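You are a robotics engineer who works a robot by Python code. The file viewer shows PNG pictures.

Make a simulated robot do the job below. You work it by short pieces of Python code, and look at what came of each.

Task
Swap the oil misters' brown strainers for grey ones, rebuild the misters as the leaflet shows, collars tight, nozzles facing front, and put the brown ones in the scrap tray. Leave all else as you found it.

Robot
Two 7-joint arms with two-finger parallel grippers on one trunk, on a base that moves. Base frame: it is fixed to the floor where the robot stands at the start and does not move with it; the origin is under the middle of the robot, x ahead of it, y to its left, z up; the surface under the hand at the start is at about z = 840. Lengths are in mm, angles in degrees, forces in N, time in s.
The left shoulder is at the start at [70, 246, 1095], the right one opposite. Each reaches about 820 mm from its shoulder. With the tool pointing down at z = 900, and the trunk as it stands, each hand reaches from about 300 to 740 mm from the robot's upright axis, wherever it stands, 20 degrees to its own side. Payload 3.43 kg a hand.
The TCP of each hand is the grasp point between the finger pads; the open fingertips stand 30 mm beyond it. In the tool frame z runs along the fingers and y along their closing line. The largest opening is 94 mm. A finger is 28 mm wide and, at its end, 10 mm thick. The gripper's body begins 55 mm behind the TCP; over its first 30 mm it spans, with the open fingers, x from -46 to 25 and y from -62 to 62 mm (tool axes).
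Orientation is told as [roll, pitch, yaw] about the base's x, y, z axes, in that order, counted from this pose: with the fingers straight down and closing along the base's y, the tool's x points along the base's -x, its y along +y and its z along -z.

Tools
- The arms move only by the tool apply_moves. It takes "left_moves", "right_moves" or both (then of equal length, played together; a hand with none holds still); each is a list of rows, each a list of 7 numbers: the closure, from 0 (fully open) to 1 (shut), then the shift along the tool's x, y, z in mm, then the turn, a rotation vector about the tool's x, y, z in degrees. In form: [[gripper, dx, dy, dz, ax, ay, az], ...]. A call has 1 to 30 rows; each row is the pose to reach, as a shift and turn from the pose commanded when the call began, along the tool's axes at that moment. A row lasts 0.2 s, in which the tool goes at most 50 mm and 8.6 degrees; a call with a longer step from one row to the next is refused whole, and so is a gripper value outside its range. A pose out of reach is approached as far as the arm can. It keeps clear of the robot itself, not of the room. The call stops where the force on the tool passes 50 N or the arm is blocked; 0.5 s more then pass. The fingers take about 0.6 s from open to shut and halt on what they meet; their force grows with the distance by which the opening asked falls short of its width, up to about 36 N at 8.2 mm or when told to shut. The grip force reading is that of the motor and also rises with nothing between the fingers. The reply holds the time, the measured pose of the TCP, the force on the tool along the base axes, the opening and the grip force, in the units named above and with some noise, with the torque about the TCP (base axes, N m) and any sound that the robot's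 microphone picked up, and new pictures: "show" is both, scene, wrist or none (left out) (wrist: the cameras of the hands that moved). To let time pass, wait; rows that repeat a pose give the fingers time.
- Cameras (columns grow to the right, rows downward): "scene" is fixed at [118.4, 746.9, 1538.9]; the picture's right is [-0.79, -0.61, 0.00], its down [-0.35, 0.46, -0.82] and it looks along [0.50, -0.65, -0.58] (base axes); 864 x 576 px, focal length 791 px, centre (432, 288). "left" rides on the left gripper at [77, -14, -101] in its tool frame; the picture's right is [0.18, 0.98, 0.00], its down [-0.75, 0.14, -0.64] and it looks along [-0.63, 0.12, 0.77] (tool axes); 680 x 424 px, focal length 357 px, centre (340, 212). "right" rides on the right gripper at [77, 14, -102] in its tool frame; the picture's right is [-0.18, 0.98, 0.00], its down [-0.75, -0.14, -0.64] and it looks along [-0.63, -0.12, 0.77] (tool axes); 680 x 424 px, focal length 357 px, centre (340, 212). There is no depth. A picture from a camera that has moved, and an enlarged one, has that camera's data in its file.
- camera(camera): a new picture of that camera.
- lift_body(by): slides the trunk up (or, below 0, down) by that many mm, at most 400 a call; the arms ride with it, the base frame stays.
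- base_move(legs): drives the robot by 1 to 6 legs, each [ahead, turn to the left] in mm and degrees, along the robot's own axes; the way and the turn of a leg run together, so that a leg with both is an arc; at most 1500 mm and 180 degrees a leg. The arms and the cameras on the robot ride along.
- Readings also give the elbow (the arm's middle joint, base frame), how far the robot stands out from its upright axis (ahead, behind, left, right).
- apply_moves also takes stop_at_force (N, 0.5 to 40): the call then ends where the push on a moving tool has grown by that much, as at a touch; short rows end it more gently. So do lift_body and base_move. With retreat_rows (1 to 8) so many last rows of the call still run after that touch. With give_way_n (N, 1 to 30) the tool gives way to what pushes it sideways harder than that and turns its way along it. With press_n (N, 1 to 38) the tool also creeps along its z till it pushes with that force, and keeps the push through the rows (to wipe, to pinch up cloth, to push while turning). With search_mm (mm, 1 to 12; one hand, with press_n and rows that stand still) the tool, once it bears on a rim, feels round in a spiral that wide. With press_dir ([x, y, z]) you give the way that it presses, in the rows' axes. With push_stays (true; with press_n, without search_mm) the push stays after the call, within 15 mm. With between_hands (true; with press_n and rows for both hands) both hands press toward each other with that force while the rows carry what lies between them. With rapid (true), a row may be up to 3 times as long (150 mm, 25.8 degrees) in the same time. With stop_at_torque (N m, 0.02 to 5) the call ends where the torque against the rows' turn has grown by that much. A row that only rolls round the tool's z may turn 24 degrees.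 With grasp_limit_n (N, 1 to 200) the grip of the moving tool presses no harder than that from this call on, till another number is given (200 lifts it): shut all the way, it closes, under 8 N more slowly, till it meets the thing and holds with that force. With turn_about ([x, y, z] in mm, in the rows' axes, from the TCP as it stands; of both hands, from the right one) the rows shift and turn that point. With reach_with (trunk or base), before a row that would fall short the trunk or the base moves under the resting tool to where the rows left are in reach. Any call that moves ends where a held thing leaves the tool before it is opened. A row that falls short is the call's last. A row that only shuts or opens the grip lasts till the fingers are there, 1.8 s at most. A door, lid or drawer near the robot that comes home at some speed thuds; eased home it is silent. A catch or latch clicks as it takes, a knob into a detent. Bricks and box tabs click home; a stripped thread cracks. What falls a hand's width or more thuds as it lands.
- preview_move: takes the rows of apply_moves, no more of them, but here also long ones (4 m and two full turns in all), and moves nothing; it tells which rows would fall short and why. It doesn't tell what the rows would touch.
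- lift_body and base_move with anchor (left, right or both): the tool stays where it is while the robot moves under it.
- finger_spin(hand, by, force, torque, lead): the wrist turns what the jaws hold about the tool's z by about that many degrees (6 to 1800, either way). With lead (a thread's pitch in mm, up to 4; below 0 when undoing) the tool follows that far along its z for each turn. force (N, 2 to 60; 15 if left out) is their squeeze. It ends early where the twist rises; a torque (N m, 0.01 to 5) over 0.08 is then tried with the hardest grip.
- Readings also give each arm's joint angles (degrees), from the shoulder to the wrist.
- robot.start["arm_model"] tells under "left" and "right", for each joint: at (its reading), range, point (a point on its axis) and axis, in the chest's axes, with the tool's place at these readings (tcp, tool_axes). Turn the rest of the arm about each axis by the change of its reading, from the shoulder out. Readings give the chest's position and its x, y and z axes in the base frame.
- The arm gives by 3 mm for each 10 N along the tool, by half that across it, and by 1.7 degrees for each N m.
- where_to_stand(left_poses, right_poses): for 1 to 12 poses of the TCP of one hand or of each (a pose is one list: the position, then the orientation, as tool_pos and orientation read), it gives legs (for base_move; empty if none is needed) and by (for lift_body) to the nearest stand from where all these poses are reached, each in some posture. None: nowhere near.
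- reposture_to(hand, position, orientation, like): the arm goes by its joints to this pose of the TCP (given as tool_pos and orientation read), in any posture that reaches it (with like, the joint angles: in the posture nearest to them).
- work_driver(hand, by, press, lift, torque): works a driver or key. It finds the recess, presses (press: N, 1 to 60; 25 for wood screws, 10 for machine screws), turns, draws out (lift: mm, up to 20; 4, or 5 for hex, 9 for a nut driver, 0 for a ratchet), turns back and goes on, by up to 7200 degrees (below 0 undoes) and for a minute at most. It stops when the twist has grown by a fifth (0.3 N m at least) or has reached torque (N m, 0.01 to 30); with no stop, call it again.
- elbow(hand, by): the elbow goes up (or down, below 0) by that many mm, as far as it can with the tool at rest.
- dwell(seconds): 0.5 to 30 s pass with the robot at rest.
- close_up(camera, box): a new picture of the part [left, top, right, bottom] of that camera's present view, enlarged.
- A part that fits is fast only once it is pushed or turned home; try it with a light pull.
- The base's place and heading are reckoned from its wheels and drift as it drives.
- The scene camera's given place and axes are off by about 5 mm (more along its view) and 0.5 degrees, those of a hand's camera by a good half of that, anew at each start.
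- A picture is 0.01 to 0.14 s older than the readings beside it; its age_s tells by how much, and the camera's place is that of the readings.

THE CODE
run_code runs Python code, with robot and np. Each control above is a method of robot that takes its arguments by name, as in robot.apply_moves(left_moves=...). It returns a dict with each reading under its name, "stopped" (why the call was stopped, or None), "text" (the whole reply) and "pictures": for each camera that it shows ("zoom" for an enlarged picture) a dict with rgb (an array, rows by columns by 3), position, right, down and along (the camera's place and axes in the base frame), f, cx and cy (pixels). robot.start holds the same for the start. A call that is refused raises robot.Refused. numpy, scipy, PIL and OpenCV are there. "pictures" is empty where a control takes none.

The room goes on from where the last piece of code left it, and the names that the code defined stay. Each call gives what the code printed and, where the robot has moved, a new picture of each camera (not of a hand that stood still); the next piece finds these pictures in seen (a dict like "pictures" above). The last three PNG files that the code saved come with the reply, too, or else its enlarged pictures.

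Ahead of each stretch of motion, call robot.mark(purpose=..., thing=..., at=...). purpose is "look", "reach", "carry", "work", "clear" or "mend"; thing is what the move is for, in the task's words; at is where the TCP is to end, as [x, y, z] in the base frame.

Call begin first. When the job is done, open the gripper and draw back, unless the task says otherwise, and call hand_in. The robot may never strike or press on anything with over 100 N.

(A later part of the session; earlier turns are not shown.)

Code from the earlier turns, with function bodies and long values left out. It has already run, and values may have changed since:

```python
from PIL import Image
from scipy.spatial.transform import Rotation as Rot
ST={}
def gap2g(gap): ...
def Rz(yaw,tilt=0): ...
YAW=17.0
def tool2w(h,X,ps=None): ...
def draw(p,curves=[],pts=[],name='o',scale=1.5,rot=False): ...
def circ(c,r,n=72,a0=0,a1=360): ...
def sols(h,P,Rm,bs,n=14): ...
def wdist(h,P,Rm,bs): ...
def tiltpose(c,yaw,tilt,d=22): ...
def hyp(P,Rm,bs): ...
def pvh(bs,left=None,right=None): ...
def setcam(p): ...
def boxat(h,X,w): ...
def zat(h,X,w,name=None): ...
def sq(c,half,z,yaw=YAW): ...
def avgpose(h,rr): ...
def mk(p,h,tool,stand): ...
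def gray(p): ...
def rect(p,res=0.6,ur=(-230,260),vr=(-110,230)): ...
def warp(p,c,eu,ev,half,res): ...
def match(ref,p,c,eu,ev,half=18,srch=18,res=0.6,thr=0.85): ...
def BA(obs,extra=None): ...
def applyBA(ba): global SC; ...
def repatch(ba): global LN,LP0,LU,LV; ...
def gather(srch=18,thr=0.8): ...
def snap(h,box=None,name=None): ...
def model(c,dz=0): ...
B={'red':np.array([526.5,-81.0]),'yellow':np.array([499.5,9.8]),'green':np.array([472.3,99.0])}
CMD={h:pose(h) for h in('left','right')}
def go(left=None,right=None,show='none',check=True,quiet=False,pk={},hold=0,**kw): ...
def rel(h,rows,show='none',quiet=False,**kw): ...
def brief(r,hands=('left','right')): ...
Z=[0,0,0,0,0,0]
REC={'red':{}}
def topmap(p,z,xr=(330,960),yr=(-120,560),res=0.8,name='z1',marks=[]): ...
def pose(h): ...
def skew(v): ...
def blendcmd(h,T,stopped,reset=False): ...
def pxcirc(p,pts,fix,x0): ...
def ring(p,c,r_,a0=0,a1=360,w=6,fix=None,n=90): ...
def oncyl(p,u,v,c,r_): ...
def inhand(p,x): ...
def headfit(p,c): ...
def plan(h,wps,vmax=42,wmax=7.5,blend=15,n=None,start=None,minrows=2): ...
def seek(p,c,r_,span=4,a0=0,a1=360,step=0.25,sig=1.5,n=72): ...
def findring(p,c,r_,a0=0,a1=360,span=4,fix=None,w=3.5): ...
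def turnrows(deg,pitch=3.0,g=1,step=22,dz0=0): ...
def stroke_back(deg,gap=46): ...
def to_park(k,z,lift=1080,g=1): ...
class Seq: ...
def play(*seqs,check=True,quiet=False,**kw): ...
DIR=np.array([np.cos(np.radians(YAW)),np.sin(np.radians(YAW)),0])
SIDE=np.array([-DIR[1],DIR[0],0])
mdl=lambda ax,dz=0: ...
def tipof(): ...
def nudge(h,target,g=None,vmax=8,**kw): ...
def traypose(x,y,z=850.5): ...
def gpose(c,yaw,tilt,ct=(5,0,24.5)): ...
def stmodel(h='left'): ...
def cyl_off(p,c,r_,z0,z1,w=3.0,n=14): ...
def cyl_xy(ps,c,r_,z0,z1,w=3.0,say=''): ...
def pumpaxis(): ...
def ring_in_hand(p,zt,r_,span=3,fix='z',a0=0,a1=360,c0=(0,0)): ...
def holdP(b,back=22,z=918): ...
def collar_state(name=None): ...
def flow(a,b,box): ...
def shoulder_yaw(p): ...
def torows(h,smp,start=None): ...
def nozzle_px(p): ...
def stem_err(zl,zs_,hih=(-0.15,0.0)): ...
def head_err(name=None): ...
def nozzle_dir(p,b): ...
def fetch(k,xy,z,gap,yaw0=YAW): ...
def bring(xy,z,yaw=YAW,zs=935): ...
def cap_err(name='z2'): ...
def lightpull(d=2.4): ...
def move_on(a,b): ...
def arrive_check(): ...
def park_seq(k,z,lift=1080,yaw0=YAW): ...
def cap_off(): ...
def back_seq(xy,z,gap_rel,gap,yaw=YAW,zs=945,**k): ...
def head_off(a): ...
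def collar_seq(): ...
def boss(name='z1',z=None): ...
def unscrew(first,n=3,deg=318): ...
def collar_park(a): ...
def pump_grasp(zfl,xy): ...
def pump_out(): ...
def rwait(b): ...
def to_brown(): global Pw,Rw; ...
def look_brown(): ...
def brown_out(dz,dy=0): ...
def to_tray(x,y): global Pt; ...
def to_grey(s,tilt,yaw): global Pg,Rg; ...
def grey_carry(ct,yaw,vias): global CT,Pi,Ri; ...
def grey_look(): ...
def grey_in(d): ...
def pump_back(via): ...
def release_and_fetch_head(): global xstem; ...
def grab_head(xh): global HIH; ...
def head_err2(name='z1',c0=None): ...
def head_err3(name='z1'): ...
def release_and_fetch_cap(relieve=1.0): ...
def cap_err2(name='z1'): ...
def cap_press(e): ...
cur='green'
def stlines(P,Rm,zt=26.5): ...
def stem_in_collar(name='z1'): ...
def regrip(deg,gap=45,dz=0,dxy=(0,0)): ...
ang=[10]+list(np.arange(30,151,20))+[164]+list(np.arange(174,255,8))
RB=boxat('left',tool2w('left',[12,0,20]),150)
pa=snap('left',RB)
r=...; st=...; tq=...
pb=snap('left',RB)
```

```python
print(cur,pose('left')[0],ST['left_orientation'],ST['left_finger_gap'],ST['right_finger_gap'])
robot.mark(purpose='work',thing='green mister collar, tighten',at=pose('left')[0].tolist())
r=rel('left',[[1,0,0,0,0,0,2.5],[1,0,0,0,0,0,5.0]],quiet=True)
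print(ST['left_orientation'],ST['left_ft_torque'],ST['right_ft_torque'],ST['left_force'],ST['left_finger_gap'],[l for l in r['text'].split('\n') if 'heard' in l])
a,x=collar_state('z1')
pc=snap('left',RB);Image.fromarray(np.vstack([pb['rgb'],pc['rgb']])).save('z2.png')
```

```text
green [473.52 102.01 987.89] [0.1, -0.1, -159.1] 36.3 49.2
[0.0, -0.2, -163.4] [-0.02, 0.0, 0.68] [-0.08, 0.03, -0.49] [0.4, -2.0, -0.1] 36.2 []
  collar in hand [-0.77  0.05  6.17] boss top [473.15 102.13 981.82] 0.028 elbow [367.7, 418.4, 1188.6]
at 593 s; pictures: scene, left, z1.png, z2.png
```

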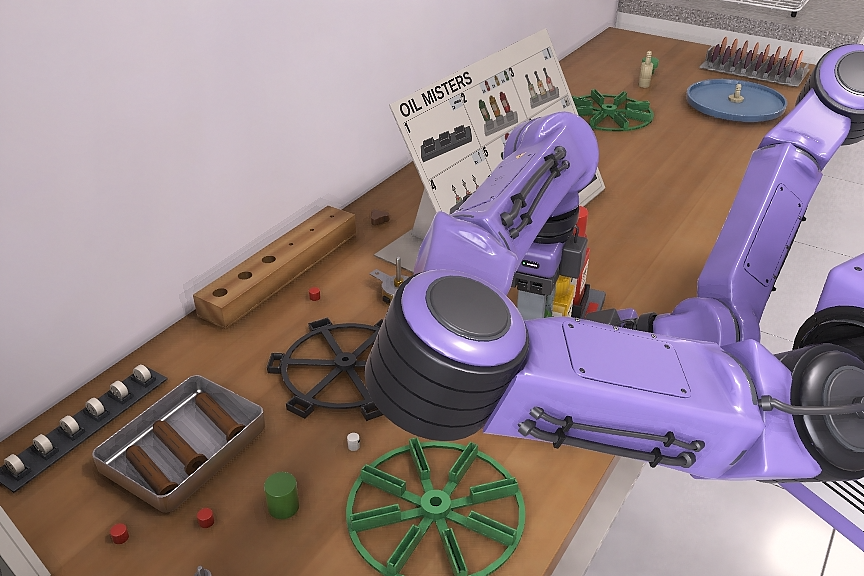

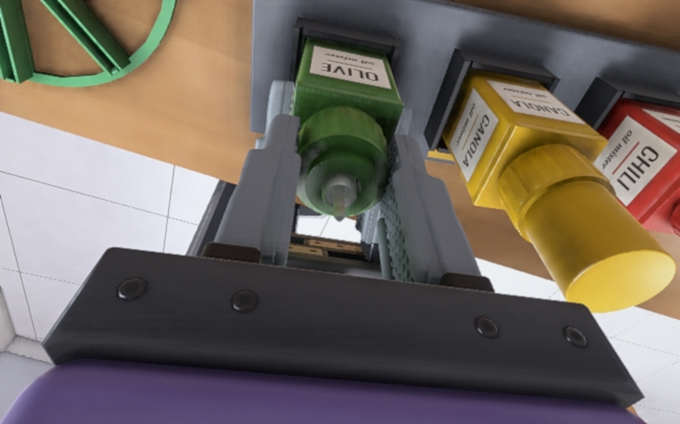

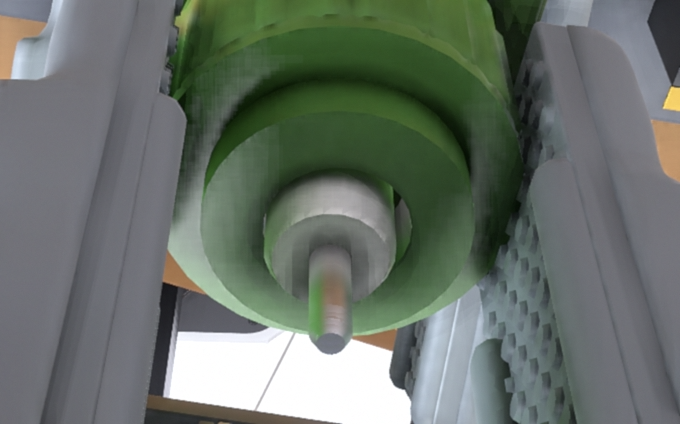

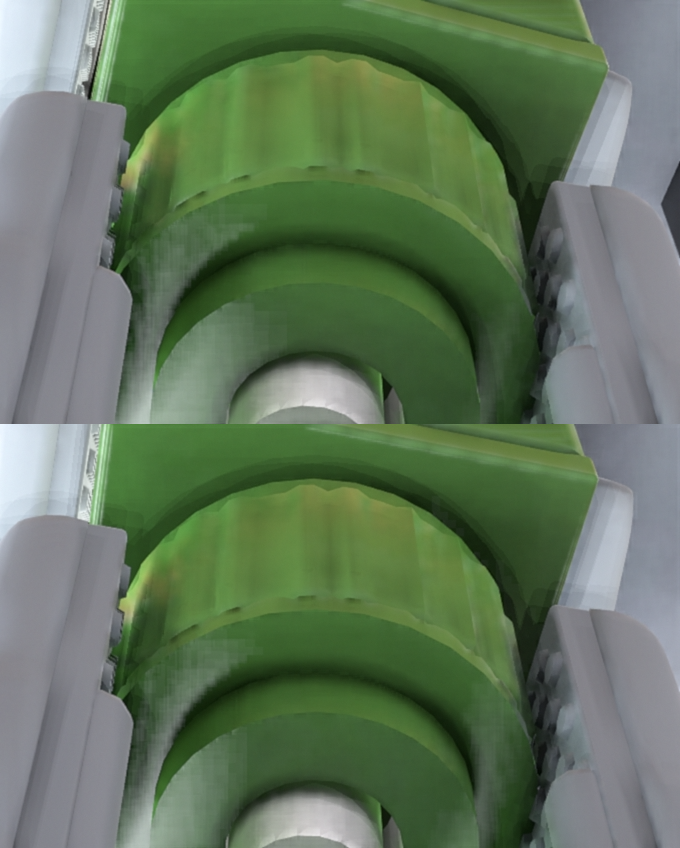

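```python
REC[cur]['tight']=0.68
xh=release_and_fetch_head()
zs_=zat('scene',np.r_[B[cur],978],120)
draw(zs_,[circ(np.r_[B[cur],981.5],13.5),circ(np.r_[B[cur],952.3],19),circ(np.r_[B['yellow'],952.3],19)],name='z3',scale=1)
print(cyl_off(zs_,B[cur],1.95,989,995),cyl_off(zs_,B[cur],13.5,976.5,980.5))
```

```text
stem [ 473.75  103.04 1000.      1.26] 0.013901956554570272 boss [472.94 101.85 981.3   13.54] 0.020200983343458212
26
t 599.7 stopped: None
  left [593.4, 286.8, 904.1] [-0.2, -0.1, 16.9] F [0.1, 0.4, -0.4] T [0.01, 0.0, -0.01] gap 25.9 0.1 q [144, 83, 33, 106, -54, -102, 88]
  elbows [313.2, 476.1, 1123.0] [279.4, -240.3, 1184.7]
  head [592.91 288.42 857.     6.88] 0.022444507634122424 [-0.24  1.85 47.25]
(array([0.88, 0.47]), np.float64(0.6400000000000032), np.float64(0.0)) (array([0.88, 0.47]), np.float64(0.6800000000000033), np.float64(-0.040000000000000036))
at 600 s; pictures: scene, left, z1.png, z2.png, z3.png
```

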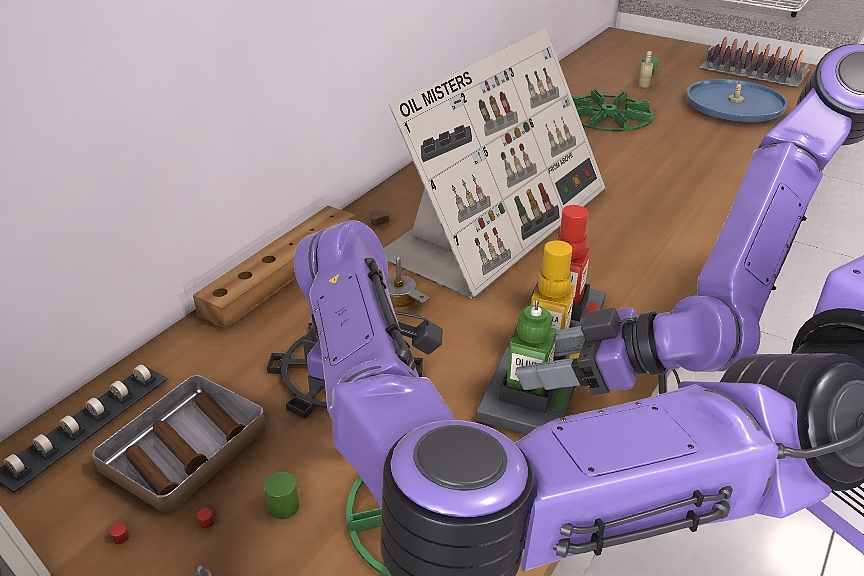

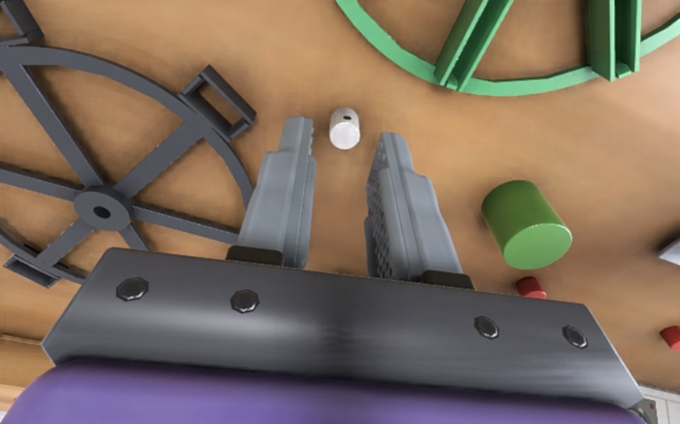

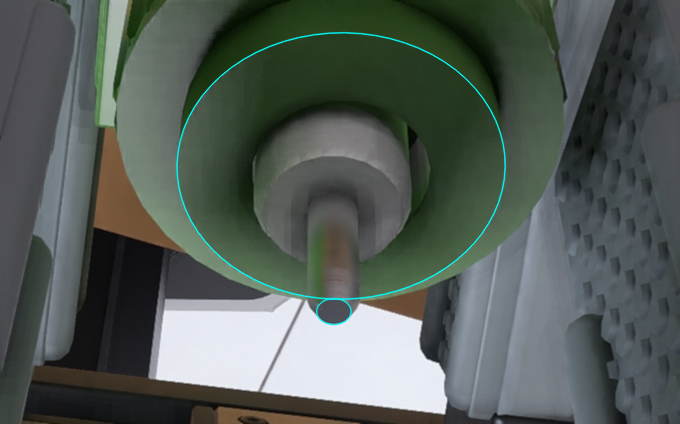

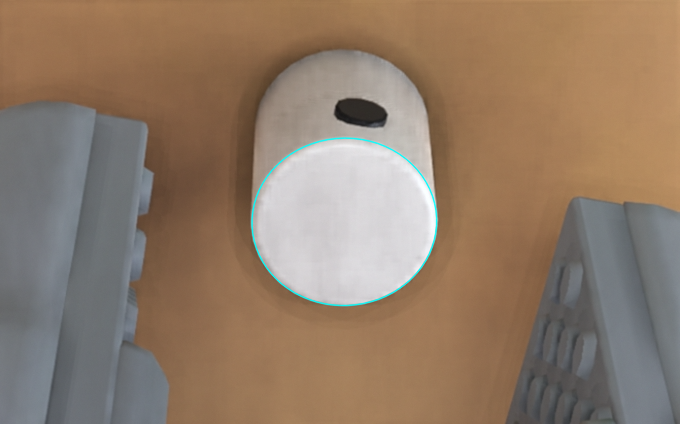

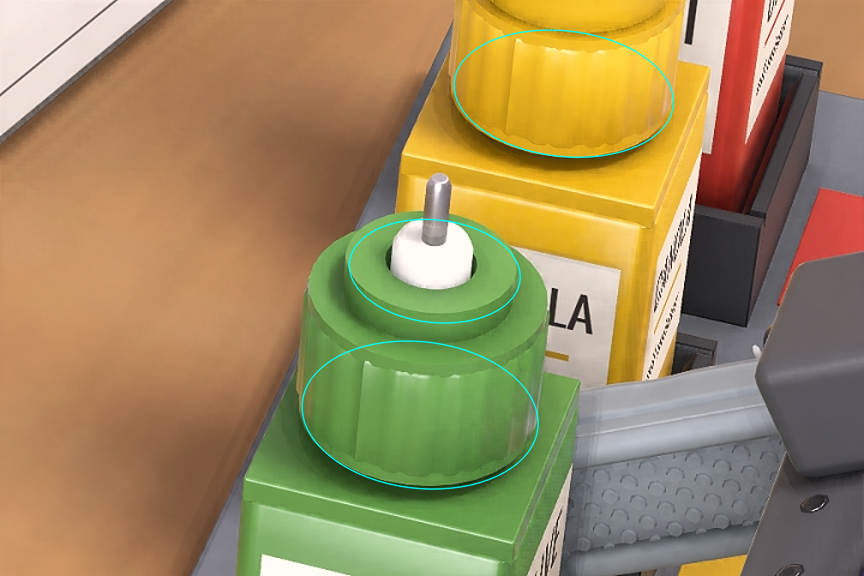

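```python
grab_head(xh)
```

```text
before [-0.27  0.28 22.07] [593.4  288.33 857.     6.88] [593.5, 287.7, 879.2]
t 602.2 stopped: None
  left [591.9, 287.6, 877.6] [0.1, 0.0, 17.0] F [0.8, 0.0, 0.8] T [0.03, -0.02, 0.02] gap 12.7 22.2 q [141, 82, 31, 105, -57, -97, 86]
  head in hand [-0.7  -0.19 20.78] [592.79 287.77 857.     6.89] 0.02909250468043023
at 602 s; pictures: scene, left, z1.png
```

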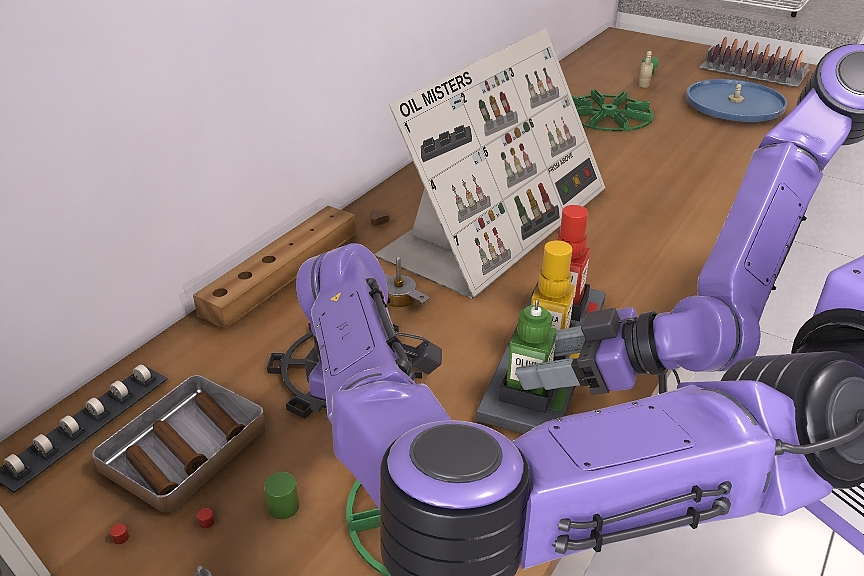

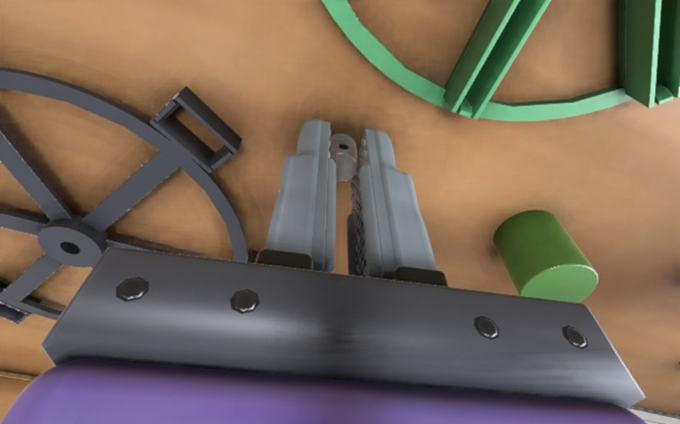

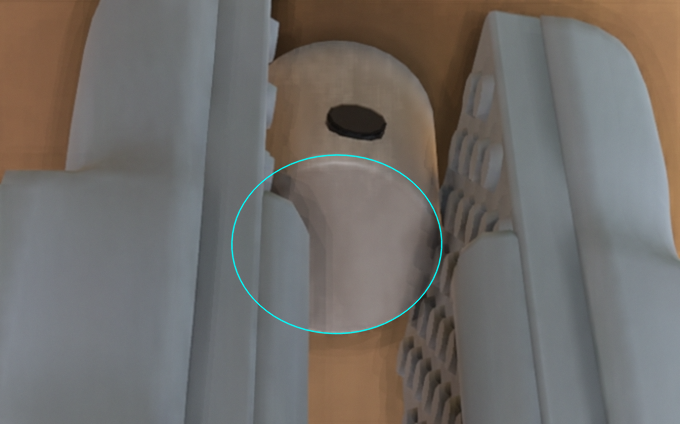

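```python
HIH=np.array([-0.5,0,20.4])
c0=np.array([472.7,102.7]);xy=c0-(Rz(YAW)@np.array([-0.55,0,0]))[:2]
robot.mark(purpose='carry',thing='green mister spray head',at=[*xy,1044])
r=play(bring(xy,1044))
xb,xp,st,xh_,o=head_err2(c0=c0)
print(st,st-xb[:2],pose('left')[0],CMD['left'][0])
```

```text
t 605.5 stopped: None
  left [472.4, 101.8, 1046.2] [0.1, 0.0, 17.0] F [-0.7, -0.5, 0.3] T [0.0, 0.0, 0.0] gap 12.7 22.3 q [146, 61, 54, 123, -26, -109, 125]
  elbows [351.1, 416.6, 1225.6] [281.5, -234.0, 1183.1]
  boss [474.02 101.66 981.5   13.5 ] 0.024865657944217467 
  body [473.43 102.32 981.5    6.1 ] 0.055519336768184324 
  stem side (array([-0.49,  0.87]), np.float64(-0.7999999999999994), np.float64(0.040000000000000036)) 
  head bottom [ 473.25  101.87 1009.22    6.95] 0.018592233616411047 [-0.7  -0.11 36.3 ]
[473.09 102.  ] [-0.93  0.34] [ 472.59  101.73 1045.52] [ 472.35  102.34 1044.38]
at 605 s; pictures: scene, left, z1.png
```

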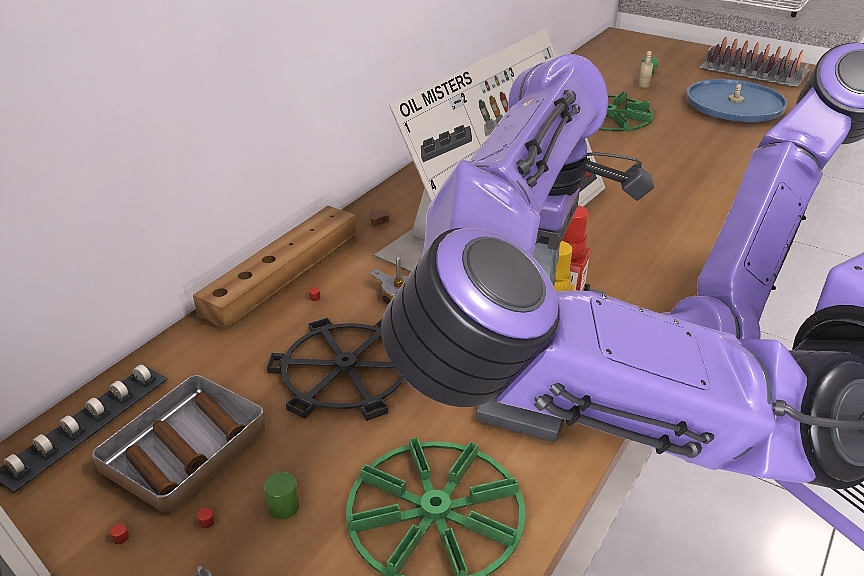

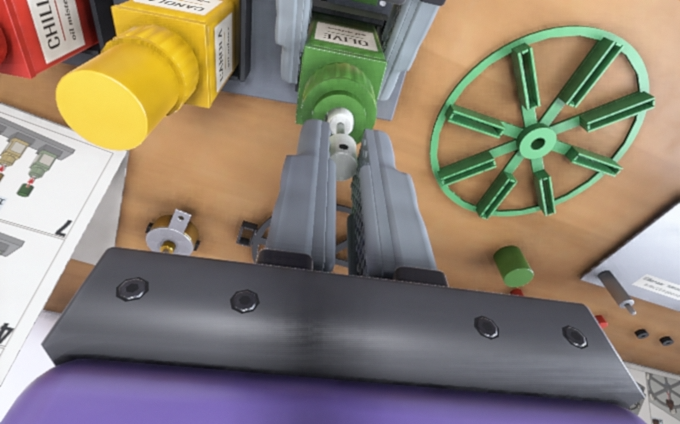

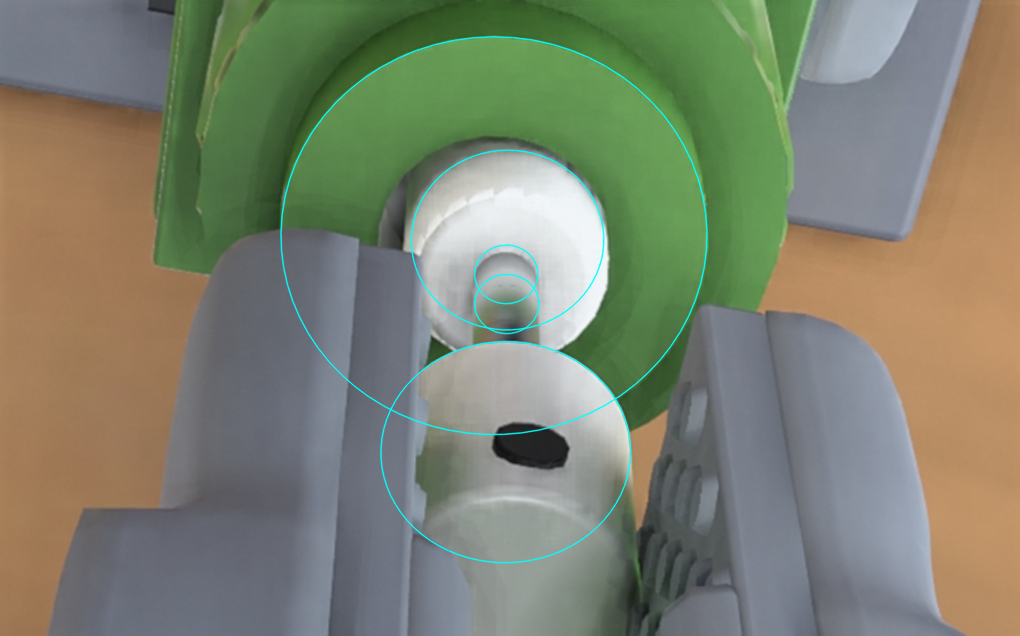

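```python
rel_stem=np.array([-0.45,0.68])
Pc,Rc=CMD['left'];d=np.array([0.35,0.15,0])
r=play(Seq('left').mv((np.r_[(Pc+d)[:2],1039.3],Rc,1),vmax=3))
err=head_err3()
```

```text
t 606.4 stopped: None
  left [472.0, 102.5, 1041.1] [0.1, 0.0, 17.0] F [0.6, -0.8, -0.2] T [-0.02, 0.01, -0.01] gap 12.7 21.8 q [146, 61, 54, 123, -27, -108, 125]
  elbows [352.5, 414.7, 1222.2] [281.5, -234.0, 1183.1]
  boss [473.93 101.95 981.5   13.5 ] 0.035662373013435555 err [0.45 0.38] head z 1004.1956010146878
at 606 s; pictures: scene, left, z1.png
```

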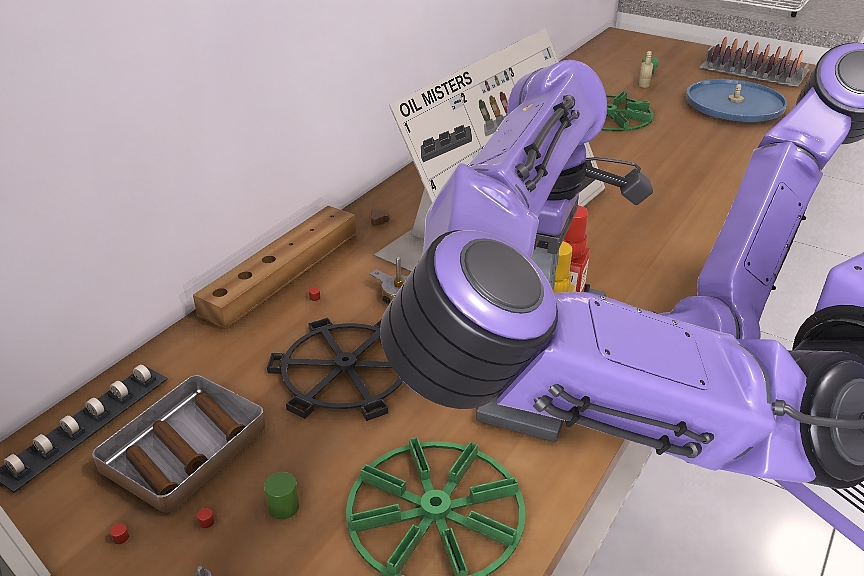

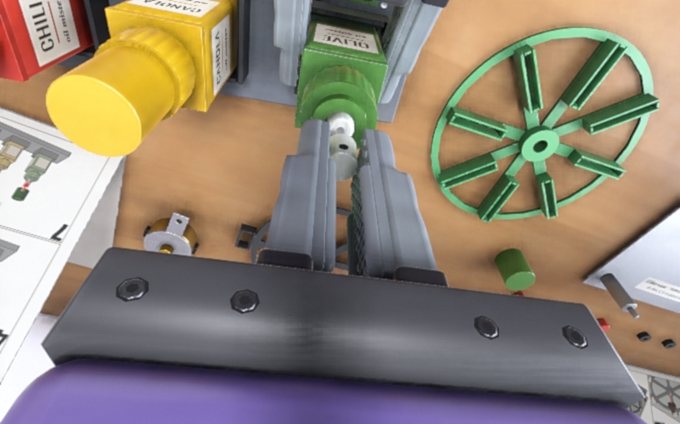

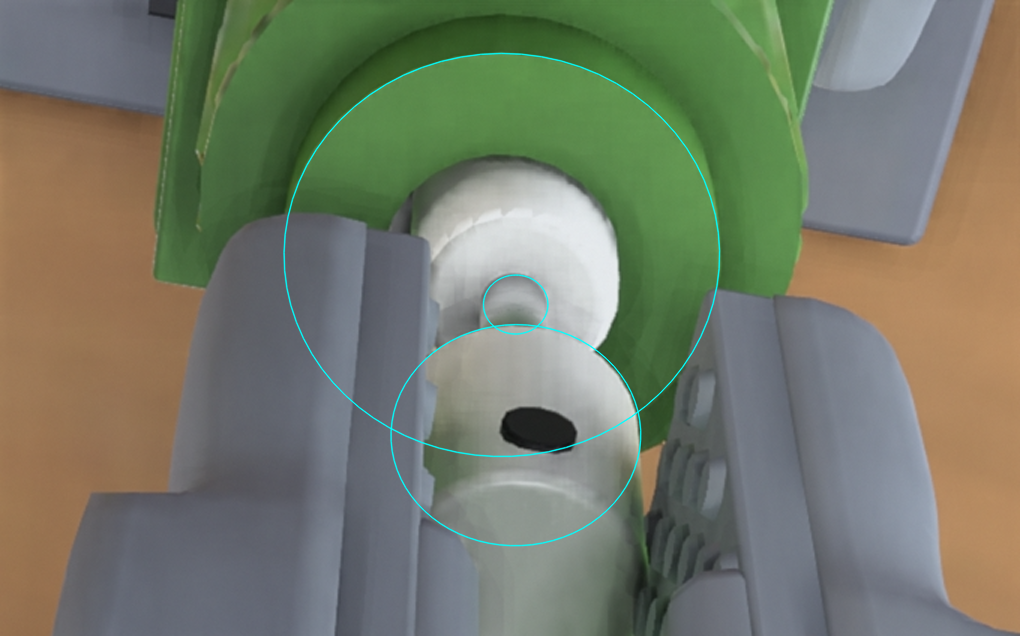

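```python
robot.mark(purpose='work',thing='green mister spray head, press on',at=[*xy,1028.5])
e=CMD['left'][1].T@np.r_[err*0.8,0]
r=rel('left',[[1,e[0],e[1],d,0,0,0] for d in np.arange(1.5,19.6,1.5)],stop_at_force=13)
zl=zat('left',np.r_[B[cur],992],130,'z1');print(CMD['left'][0],pose('left')[0])
```

```text
t 608.4 stopped: stopped in row 7 (left hand): the force on the tool changed by as much as was asked; the commanded pose now lies on the row's line, as far along as the tool got
  left [473.5, 101.6, 1035.5] [-0.1, -0.1, 17.0] F [-0.4, -1.0, 0.4] T [0.02, 0.05, 0.02] gap 12.7 22.0 q [146, 61, 53, 124, -28, -108, 125]
  | stopped in row 7 (left hand): the force on the tool changed by as much as was asked; the commanded pose now lies on the row's line, as far along as the tool got
[ 472.81  102.31 1035.71] [ 473.11  101.78 1035.73]
at 608 s; pictures: scene, left, z1.png
```

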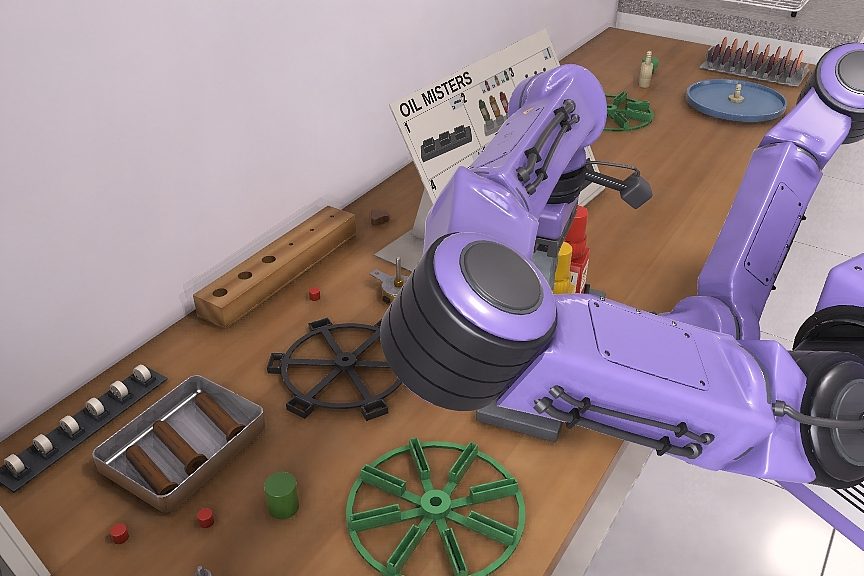

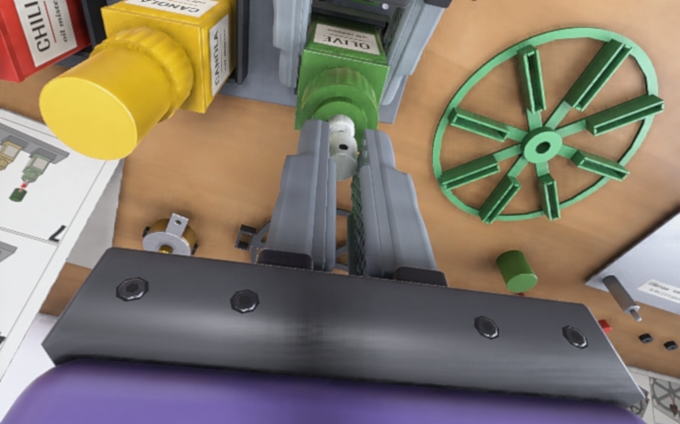

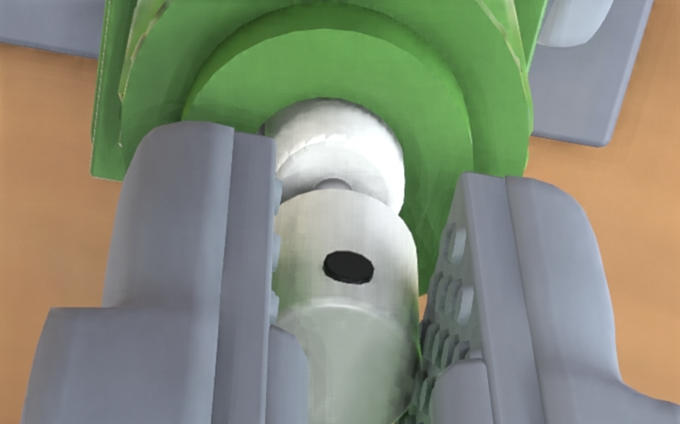

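```python
for i in range(3):
    err=head_err3()
zl=zat('left',np.r_[B[cur],992],114);P,Rm=zl['tool']
hb=P+Rm@np.array([-0.6,0,36.3]);xh_,m3,e=findring(zl,hb,6.95,a0=150,a1=260,span=1.5,fix={'z':hb[2],'r':6.95},w=2);print('head bottom',inhand(zl,xh_),m3)
a_,x_,m_=ring_in_hand(zl,20.3,6.85,c0=(-0.5,0));print('head top',a_,x_[3],m_)
xb,m,e=findring(zl,np.r_[B[cur],981.5],13.5,a0=115,a1=255,span=2.5,fix={'z':981.5,'r':13.5})
xs_,m4,e=findring(zl,np.r_[xb[:2]+rel_stem,987],1.95,a0=170,a1=250,span=0.8,fix={'z':987,'r':1.95},w=.8);print('stem base',xs_,m4,xs_[:2]-xb[:2],'in hand',inhand(zl,xs_),'boss in hand',inhand(zl,xb))
draw(zl,[circ(xh_[:3],6.95),circ(xs_[:3],1.95),circ(xb[:3],13.5)],name='z2')
```

```text
boss [474.11 101.36 981.5   13.5 ] 0.02095834665876417 err [-0.12  0.08] head z 999.4299733346674
  boss [474.11 101.35 981.5   13.5 ] 0.01849688685735451 err [-0.11  0.08] head z 999.4299733346674
  boss [474.11 101.35 981.5   13.5 ] 0.018525135279873872 err [-0.11  0.08] head z 999.4299733346674
head bottom [ 0.01 -0.12 36.3 ] 0.026789003608748807
head top [ 0.97  1.01 20.3 ] 6.840781622513857 0.036696335061480845
stem base [473.52 101.84 987.     1.95] 0.012962124655283791 [-0.59  0.49] in hand [-0.3  -0.03 48.73] boss in hand [-0.7  -0.66 54.23]
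at 608 s; pictures: z1.png, z2.png
```

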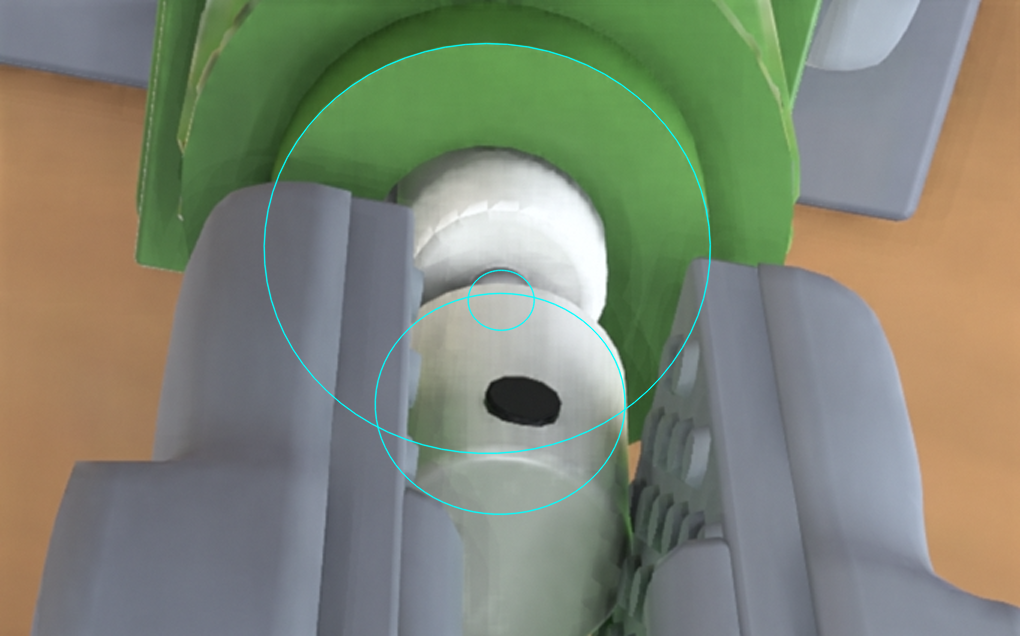

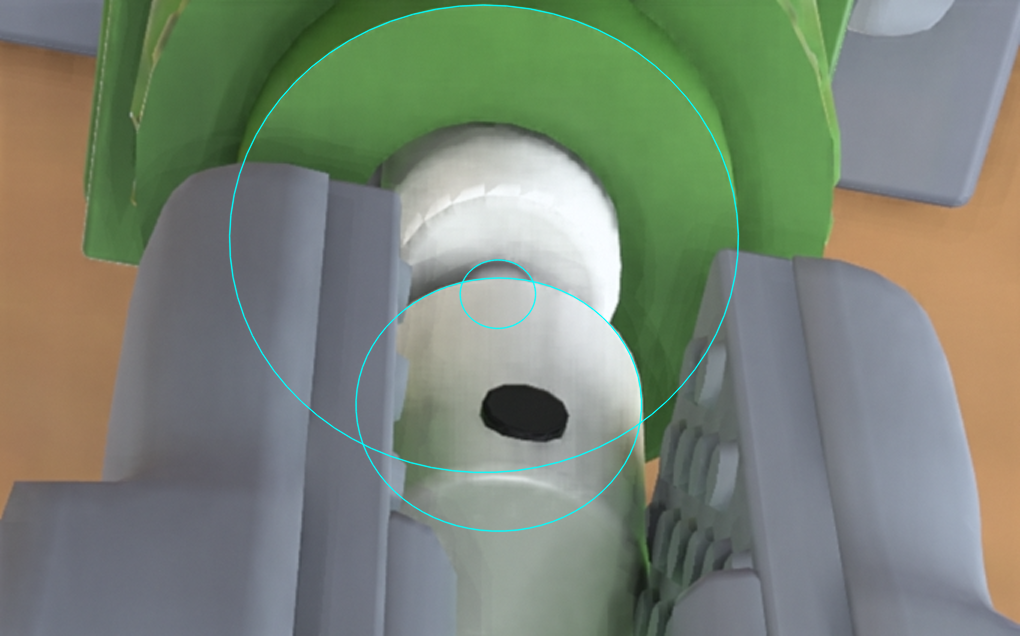

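```python
robot.mark(purpose='mend',thing='green mister spray head, stand it upright over the stem',at=(pose('left')[0]+[-2,-0.6,2]).tolist())
c=np.array([0.3,0,36.3]);rows=[]
for k,up in((0.25,1.5),(0.7,2.2),(1,2.2)):
    th=-3.9*k;s=c-Rot.from_rotvec([0,np.radians(th),0]).apply(c)+[-0.3*k,0,-up];rows.append([1,*s,0,th,0])
r=rel('left',rows,grasp_limit_n=32)
def head_err4(name='z1'):
    zl=zat('left',np.r_[B[cur],994],114);P,Rm=zl['tool']
    hb=P+Rm@np.array([0.2,0,36.3]);xh_,m3,e=findring(zl,hb,6.95,a0=150,a1=260,span=1.5,fix={'z':hb[2],'r':6.95},w=2)
    xb,m,e=findring(zl,np.r_[B[cur],981.5],13.5,a0=115,a1=255,span=2.5,fix={'z':981.5,'r':13.5})
    xs_,m4,e=findring(zl,np.r_[xb[:2]+[-0.55,0.55],987],1.95,a0=170,a1=250,span=0.8,fix={'z':987,'r':1.95},w=.8)
    er=xs_[:2]-xh_[:2];print('  head bottom',xh_,inhand(zl,xh_),'stem base',xs_,m4,'boss',xb,'err along DIR/SIDE',er@DIR[:2],er@SIDE[:2])
    draw(zl,[circ(xh_[:3],6.95),circ(xh_[:3]+[0,0,15.7],6.9),circ(xs_[:3],1.95),circ(xb[:3],13.5)],name=name);return er
er=head_err4()
```

```text
t 609.6 stopped: None
  left [470.6, 102.5, 1037.1] [0.1, -3.8, 17.0] F [-0.6, 0.3, 0.7] T [0.0, 0.04, -0.01] gap 12.3 36.0 q [147, 61, 53, 126, -31, -107, 127]
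  head bottom [ 473.04  103.05 1001.19    6.95] [ 0.22 -0.13 36.3 ] stem base [472.89 101.77 987.     1.95] 0.004986435813160939 boss [473.5  101.29 981.5   13.5 ] err along DIR/SIDE -0.5129828334365951 -1.1800986923089434
at 610 s; pictures: scene, left, z1.png
```

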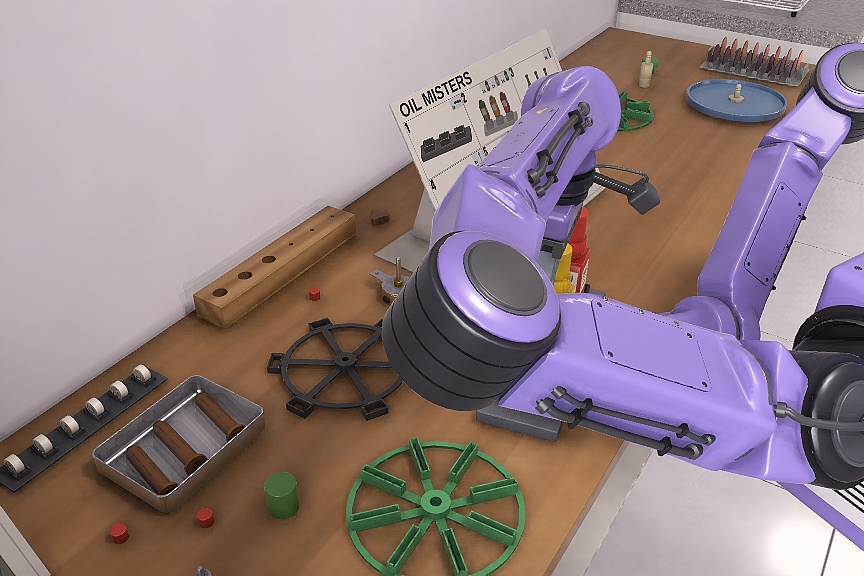

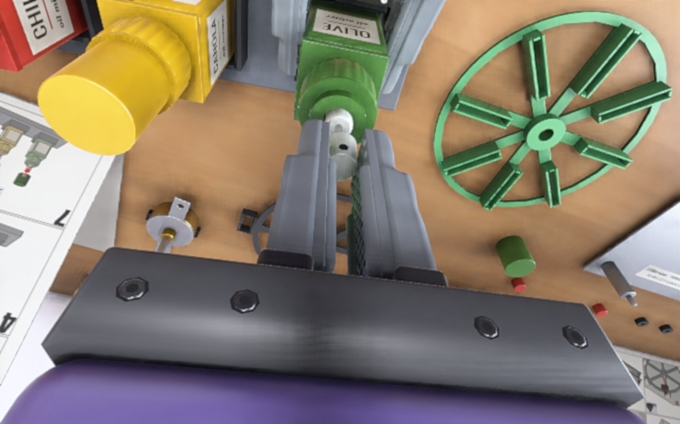

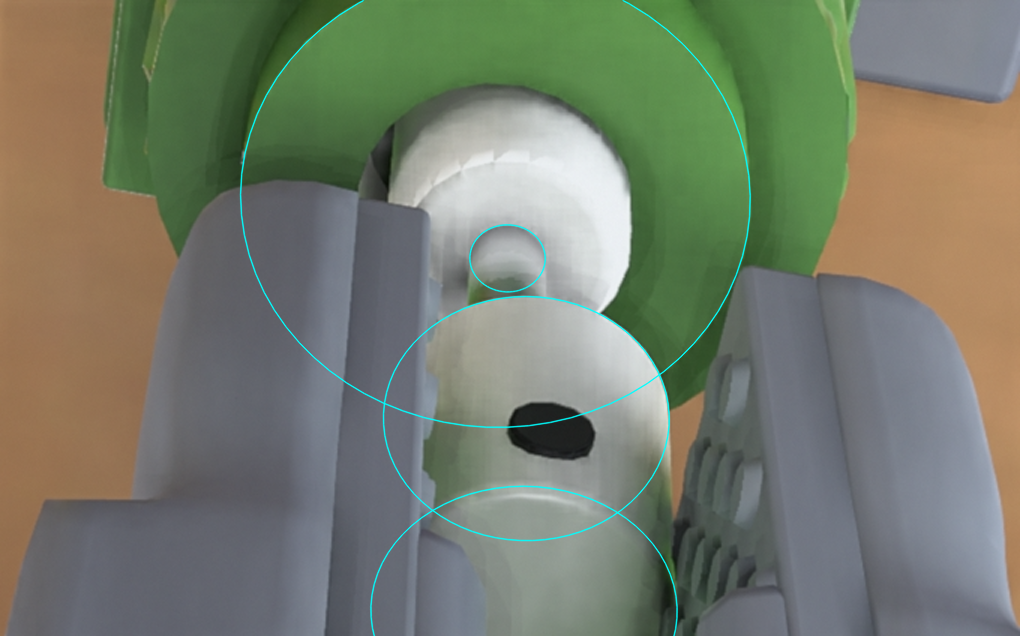

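```python
Rc=CMD['left'][1];print(CMD['left'][0],pose('left')[0])
dw=np.r_[-1.1*SIDE[:2]-0.2*DIR[:2],-0.6];e=Rc.T@dw
r=rel('left',[[1,*(e*0.6),0,0,0],[1,*e,0,0,0]])
er=head_err4()
```

```text
[ 470.77  101.88 1037.62] [ 470.9   102.55 1037.43]
t 610.3 stopped: None
  left [471.5, 100.8, 1037.0] [0.1, -4.0, 17.0] F [0.9, 0.2, -0.4] T [0.01, -0.01, 0.01] gap 12.3 35.8 q [147, 61, 53, 126, -31, -107, 127]
  ( right [452.0, 95.9, 919.3] F [0.0, 1.0, 1.5] T [-0.03, -0.03, 0.0] )
  head bottom [ 473.47  101.58 1000.95    6.95] [ 0.22 -0.14 36.3 ] stem base [473.29 101.74 987.     1.95] 0.006734410075633357 boss [473.91 101.28 981.5   13.5 ] err along DIR/SIDE -0.12620755327603986 0.2017434669504086
at 610 s; pictures: scene, z1.png
```

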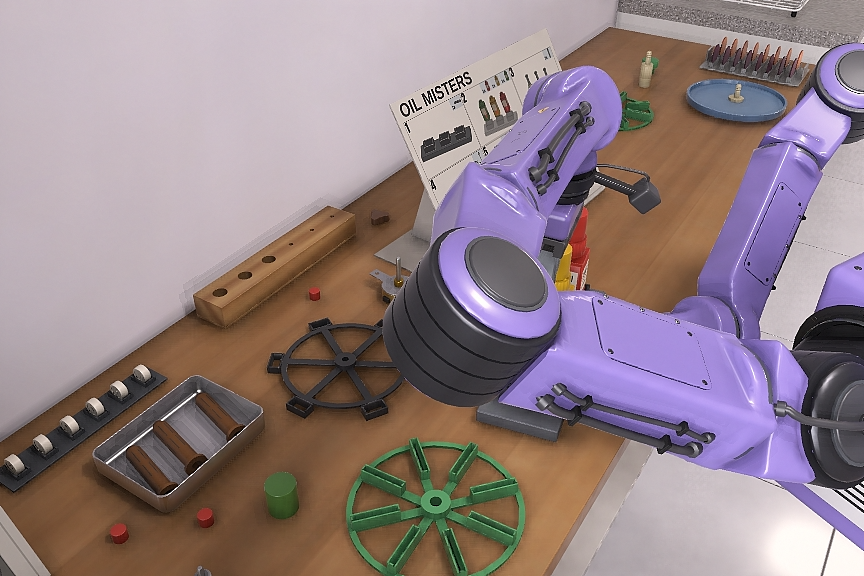

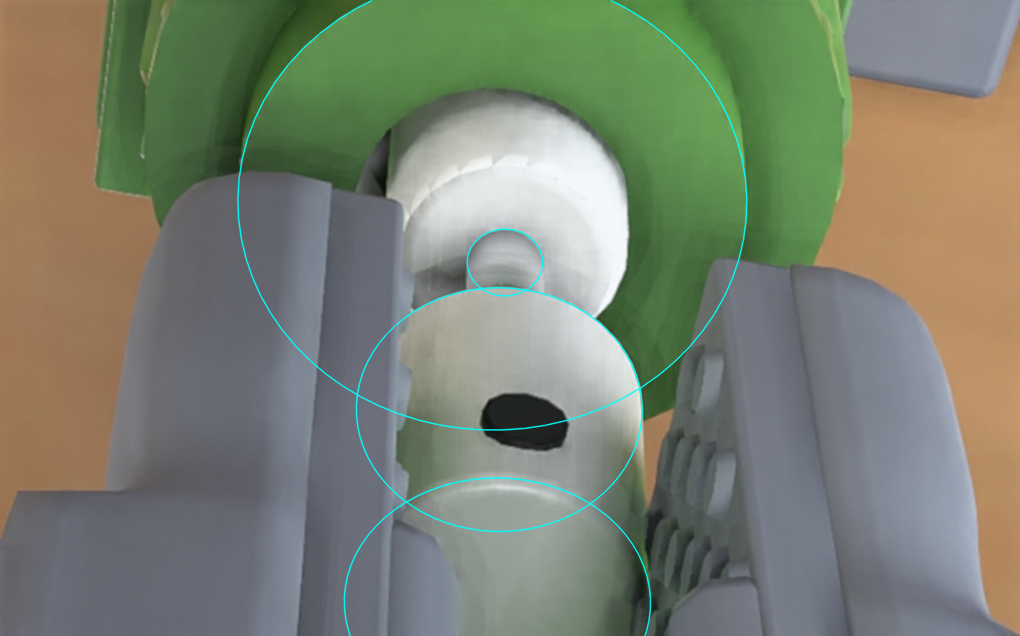

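```python
robot.mark(purpose='work',thing='green mister spray head, press on',at=[471.3,101.2,1028.5])
pd=(pose('left')[1].T@np.array([0,0,-1.])).round(4).tolist()
r=rel('left',[[1]+Z]*5,press_n=13,search_mm=2,press_dir=pd)
zl=zat('left',np.r_[B[cur],994],130,'z1');print(CMD['left'][0],pose('left')[0])
```

```text
t 613.9 stopped: stopped in row 5 (left hand): it sank and bears again, or is held from two sides; the commanded pose is now the measured one
  left [470.3, 100.6, 1029.1] [-0.1, -4.3, 17.0] F [-1.9, 1.9, 2.3] T [0.03, 0.04, -0.02] gap 12.3 35.7 q [146, 61, 52, 127, -33, -105, 127]
  ( right [452.1, 95.9, 919.3] F [0.1, -3.1, 1.6] T [0.0, 0.13, -0.04] )
  | the left tool went since the first touch: [-0.1, -0.1, -5.9]
  | heard: snap
  | stopped in row 5 (left hand): it sank and bears again, or is held from two sides; the commanded pose is now the measured one
[ 470.8   100.62 1027.87] [ 470.48  100.89 1028.55]
at 614 s; pictures: scene, left, z1.png
```

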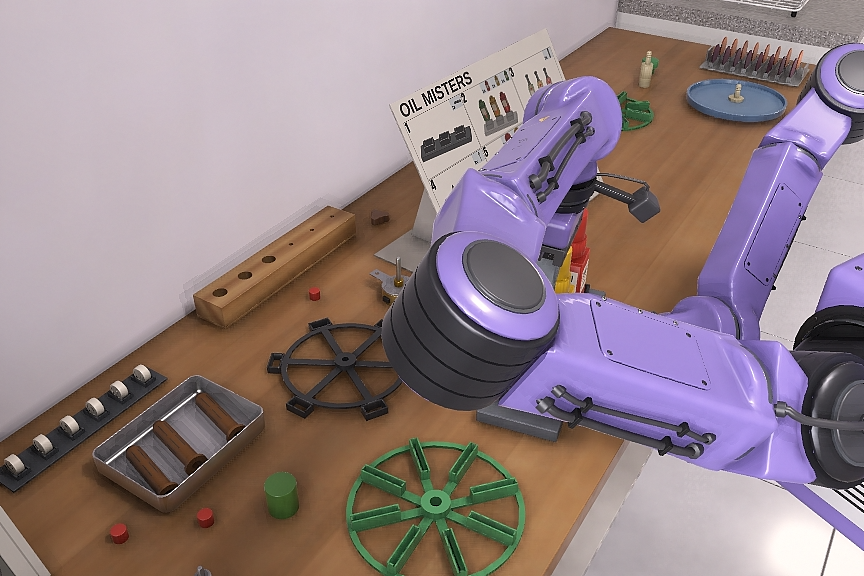

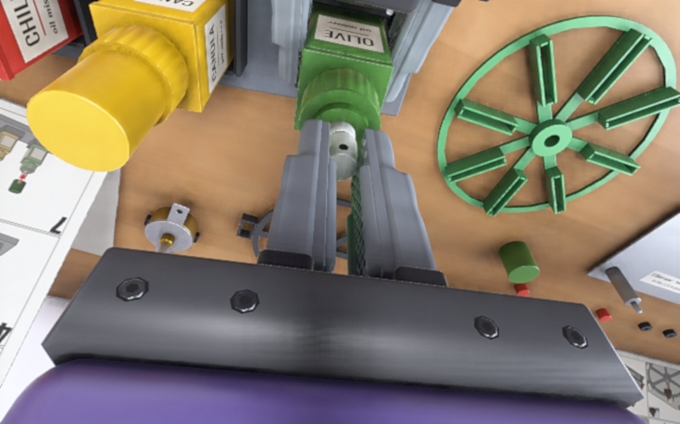

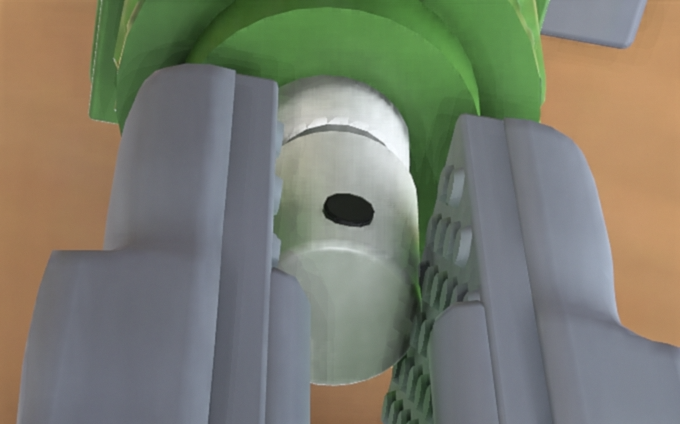

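```python
robot.mark(purpose='work',thing='green mister spray head, light pull',at=[470.5,100.8,1029.5])
box=boxat('left',tool2w('left',[0,0,45]),170);pa=snap('left',box)
up=pose('left')[1].T@np.array([0,0,1.])
r=rel('left',[[1,*(up*d),0,0,0] for d in(1.2,2.4,2.4,2.4)],quiet=True);print(ST['left_tool_pos'],ST['left_force'],r.get('left_mean force'),[l for l in r['text'].split('\n') if 'heard' in l])
fz=r['left_mean force'][2]
if fz>-2.2:
    d=float(np.clip((fz+3.2)*0.4,0.8,2.0))
    r=rel('left',[[1,*(up*d),0,0,0]]*3,quiet=True);print(d,ST['left_tool_pos'],ST['left_force'],r.get('left_mean force'),[l for l in r['text'].split('\n') if 'heard' in l])
pb=snap('left',box,'z1');print(flow(pa,pb,(270,130,410,230)))
```

```text
[470.2, 100.9, 1029.4] [0.0, 0.8, -2.5] [-0.8, 0.68, -2.22] []
(0.998, array([-0.08, -0.49], dtype=float32))
at 615 s; pictures: scene, z1.png
```

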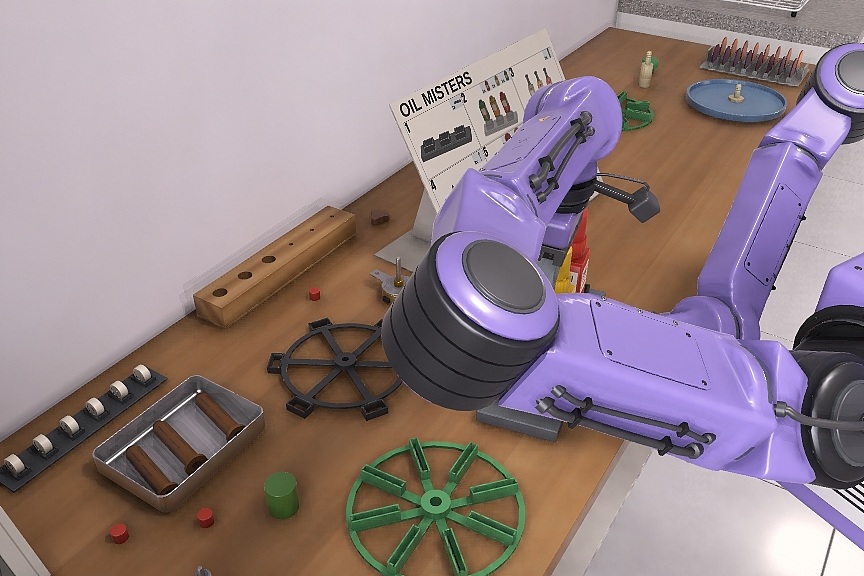

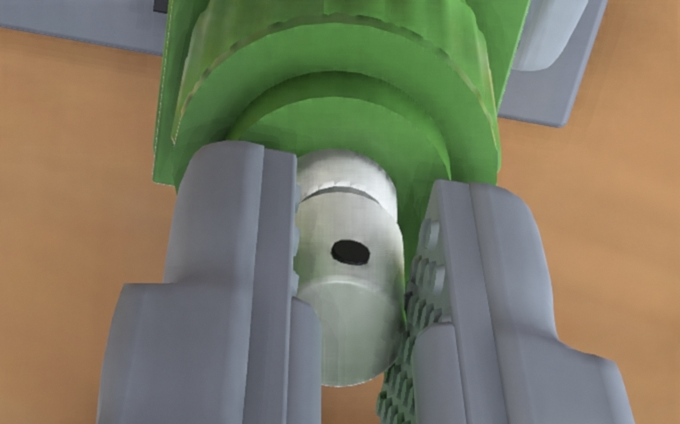

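```python
a=release_and_fetch_cap(relieve=0.8)
zs_=zat('scene',np.r_[B[cur],985],120)
draw(zs_,[circ(np.r_[472.7,102.6,1008.3],6.9),circ(np.r_[472.9,101.9,981.5],13.5)],name='z3',scale=1)
```

```text
head top [ 471.31  101.95 1008.3     6.87] nozzle [ 464.39   99.63 1004.7 ] faces 198.5 (front is 197)
t 619.2 stopped: None
  left [593.7, 400.0, 889.2] [0.1, 0.1, 17.0] F [-0.1, 0.1, 0.1] T [-0.02, 0.0, 0.01] gap 47.1 0.0 q [144, 99, 39, 97, -59, -114, 76]
  ( right [452.1, 96.3, 919.3] F [-1.2, -1.2, 1.4] T [-0.01, 0.03, 0.01] )
  elbows [272.1, 493.0, 1063.4] [283.7, -236.6, 1186.7]
  cap [ 0.75 -0.02  8.2 ] [592.55 399.69 880.2   16.15] 0.03841522791742591
at 619 s; pictures: scene, left, z1.png, z2.png, z3.png
```

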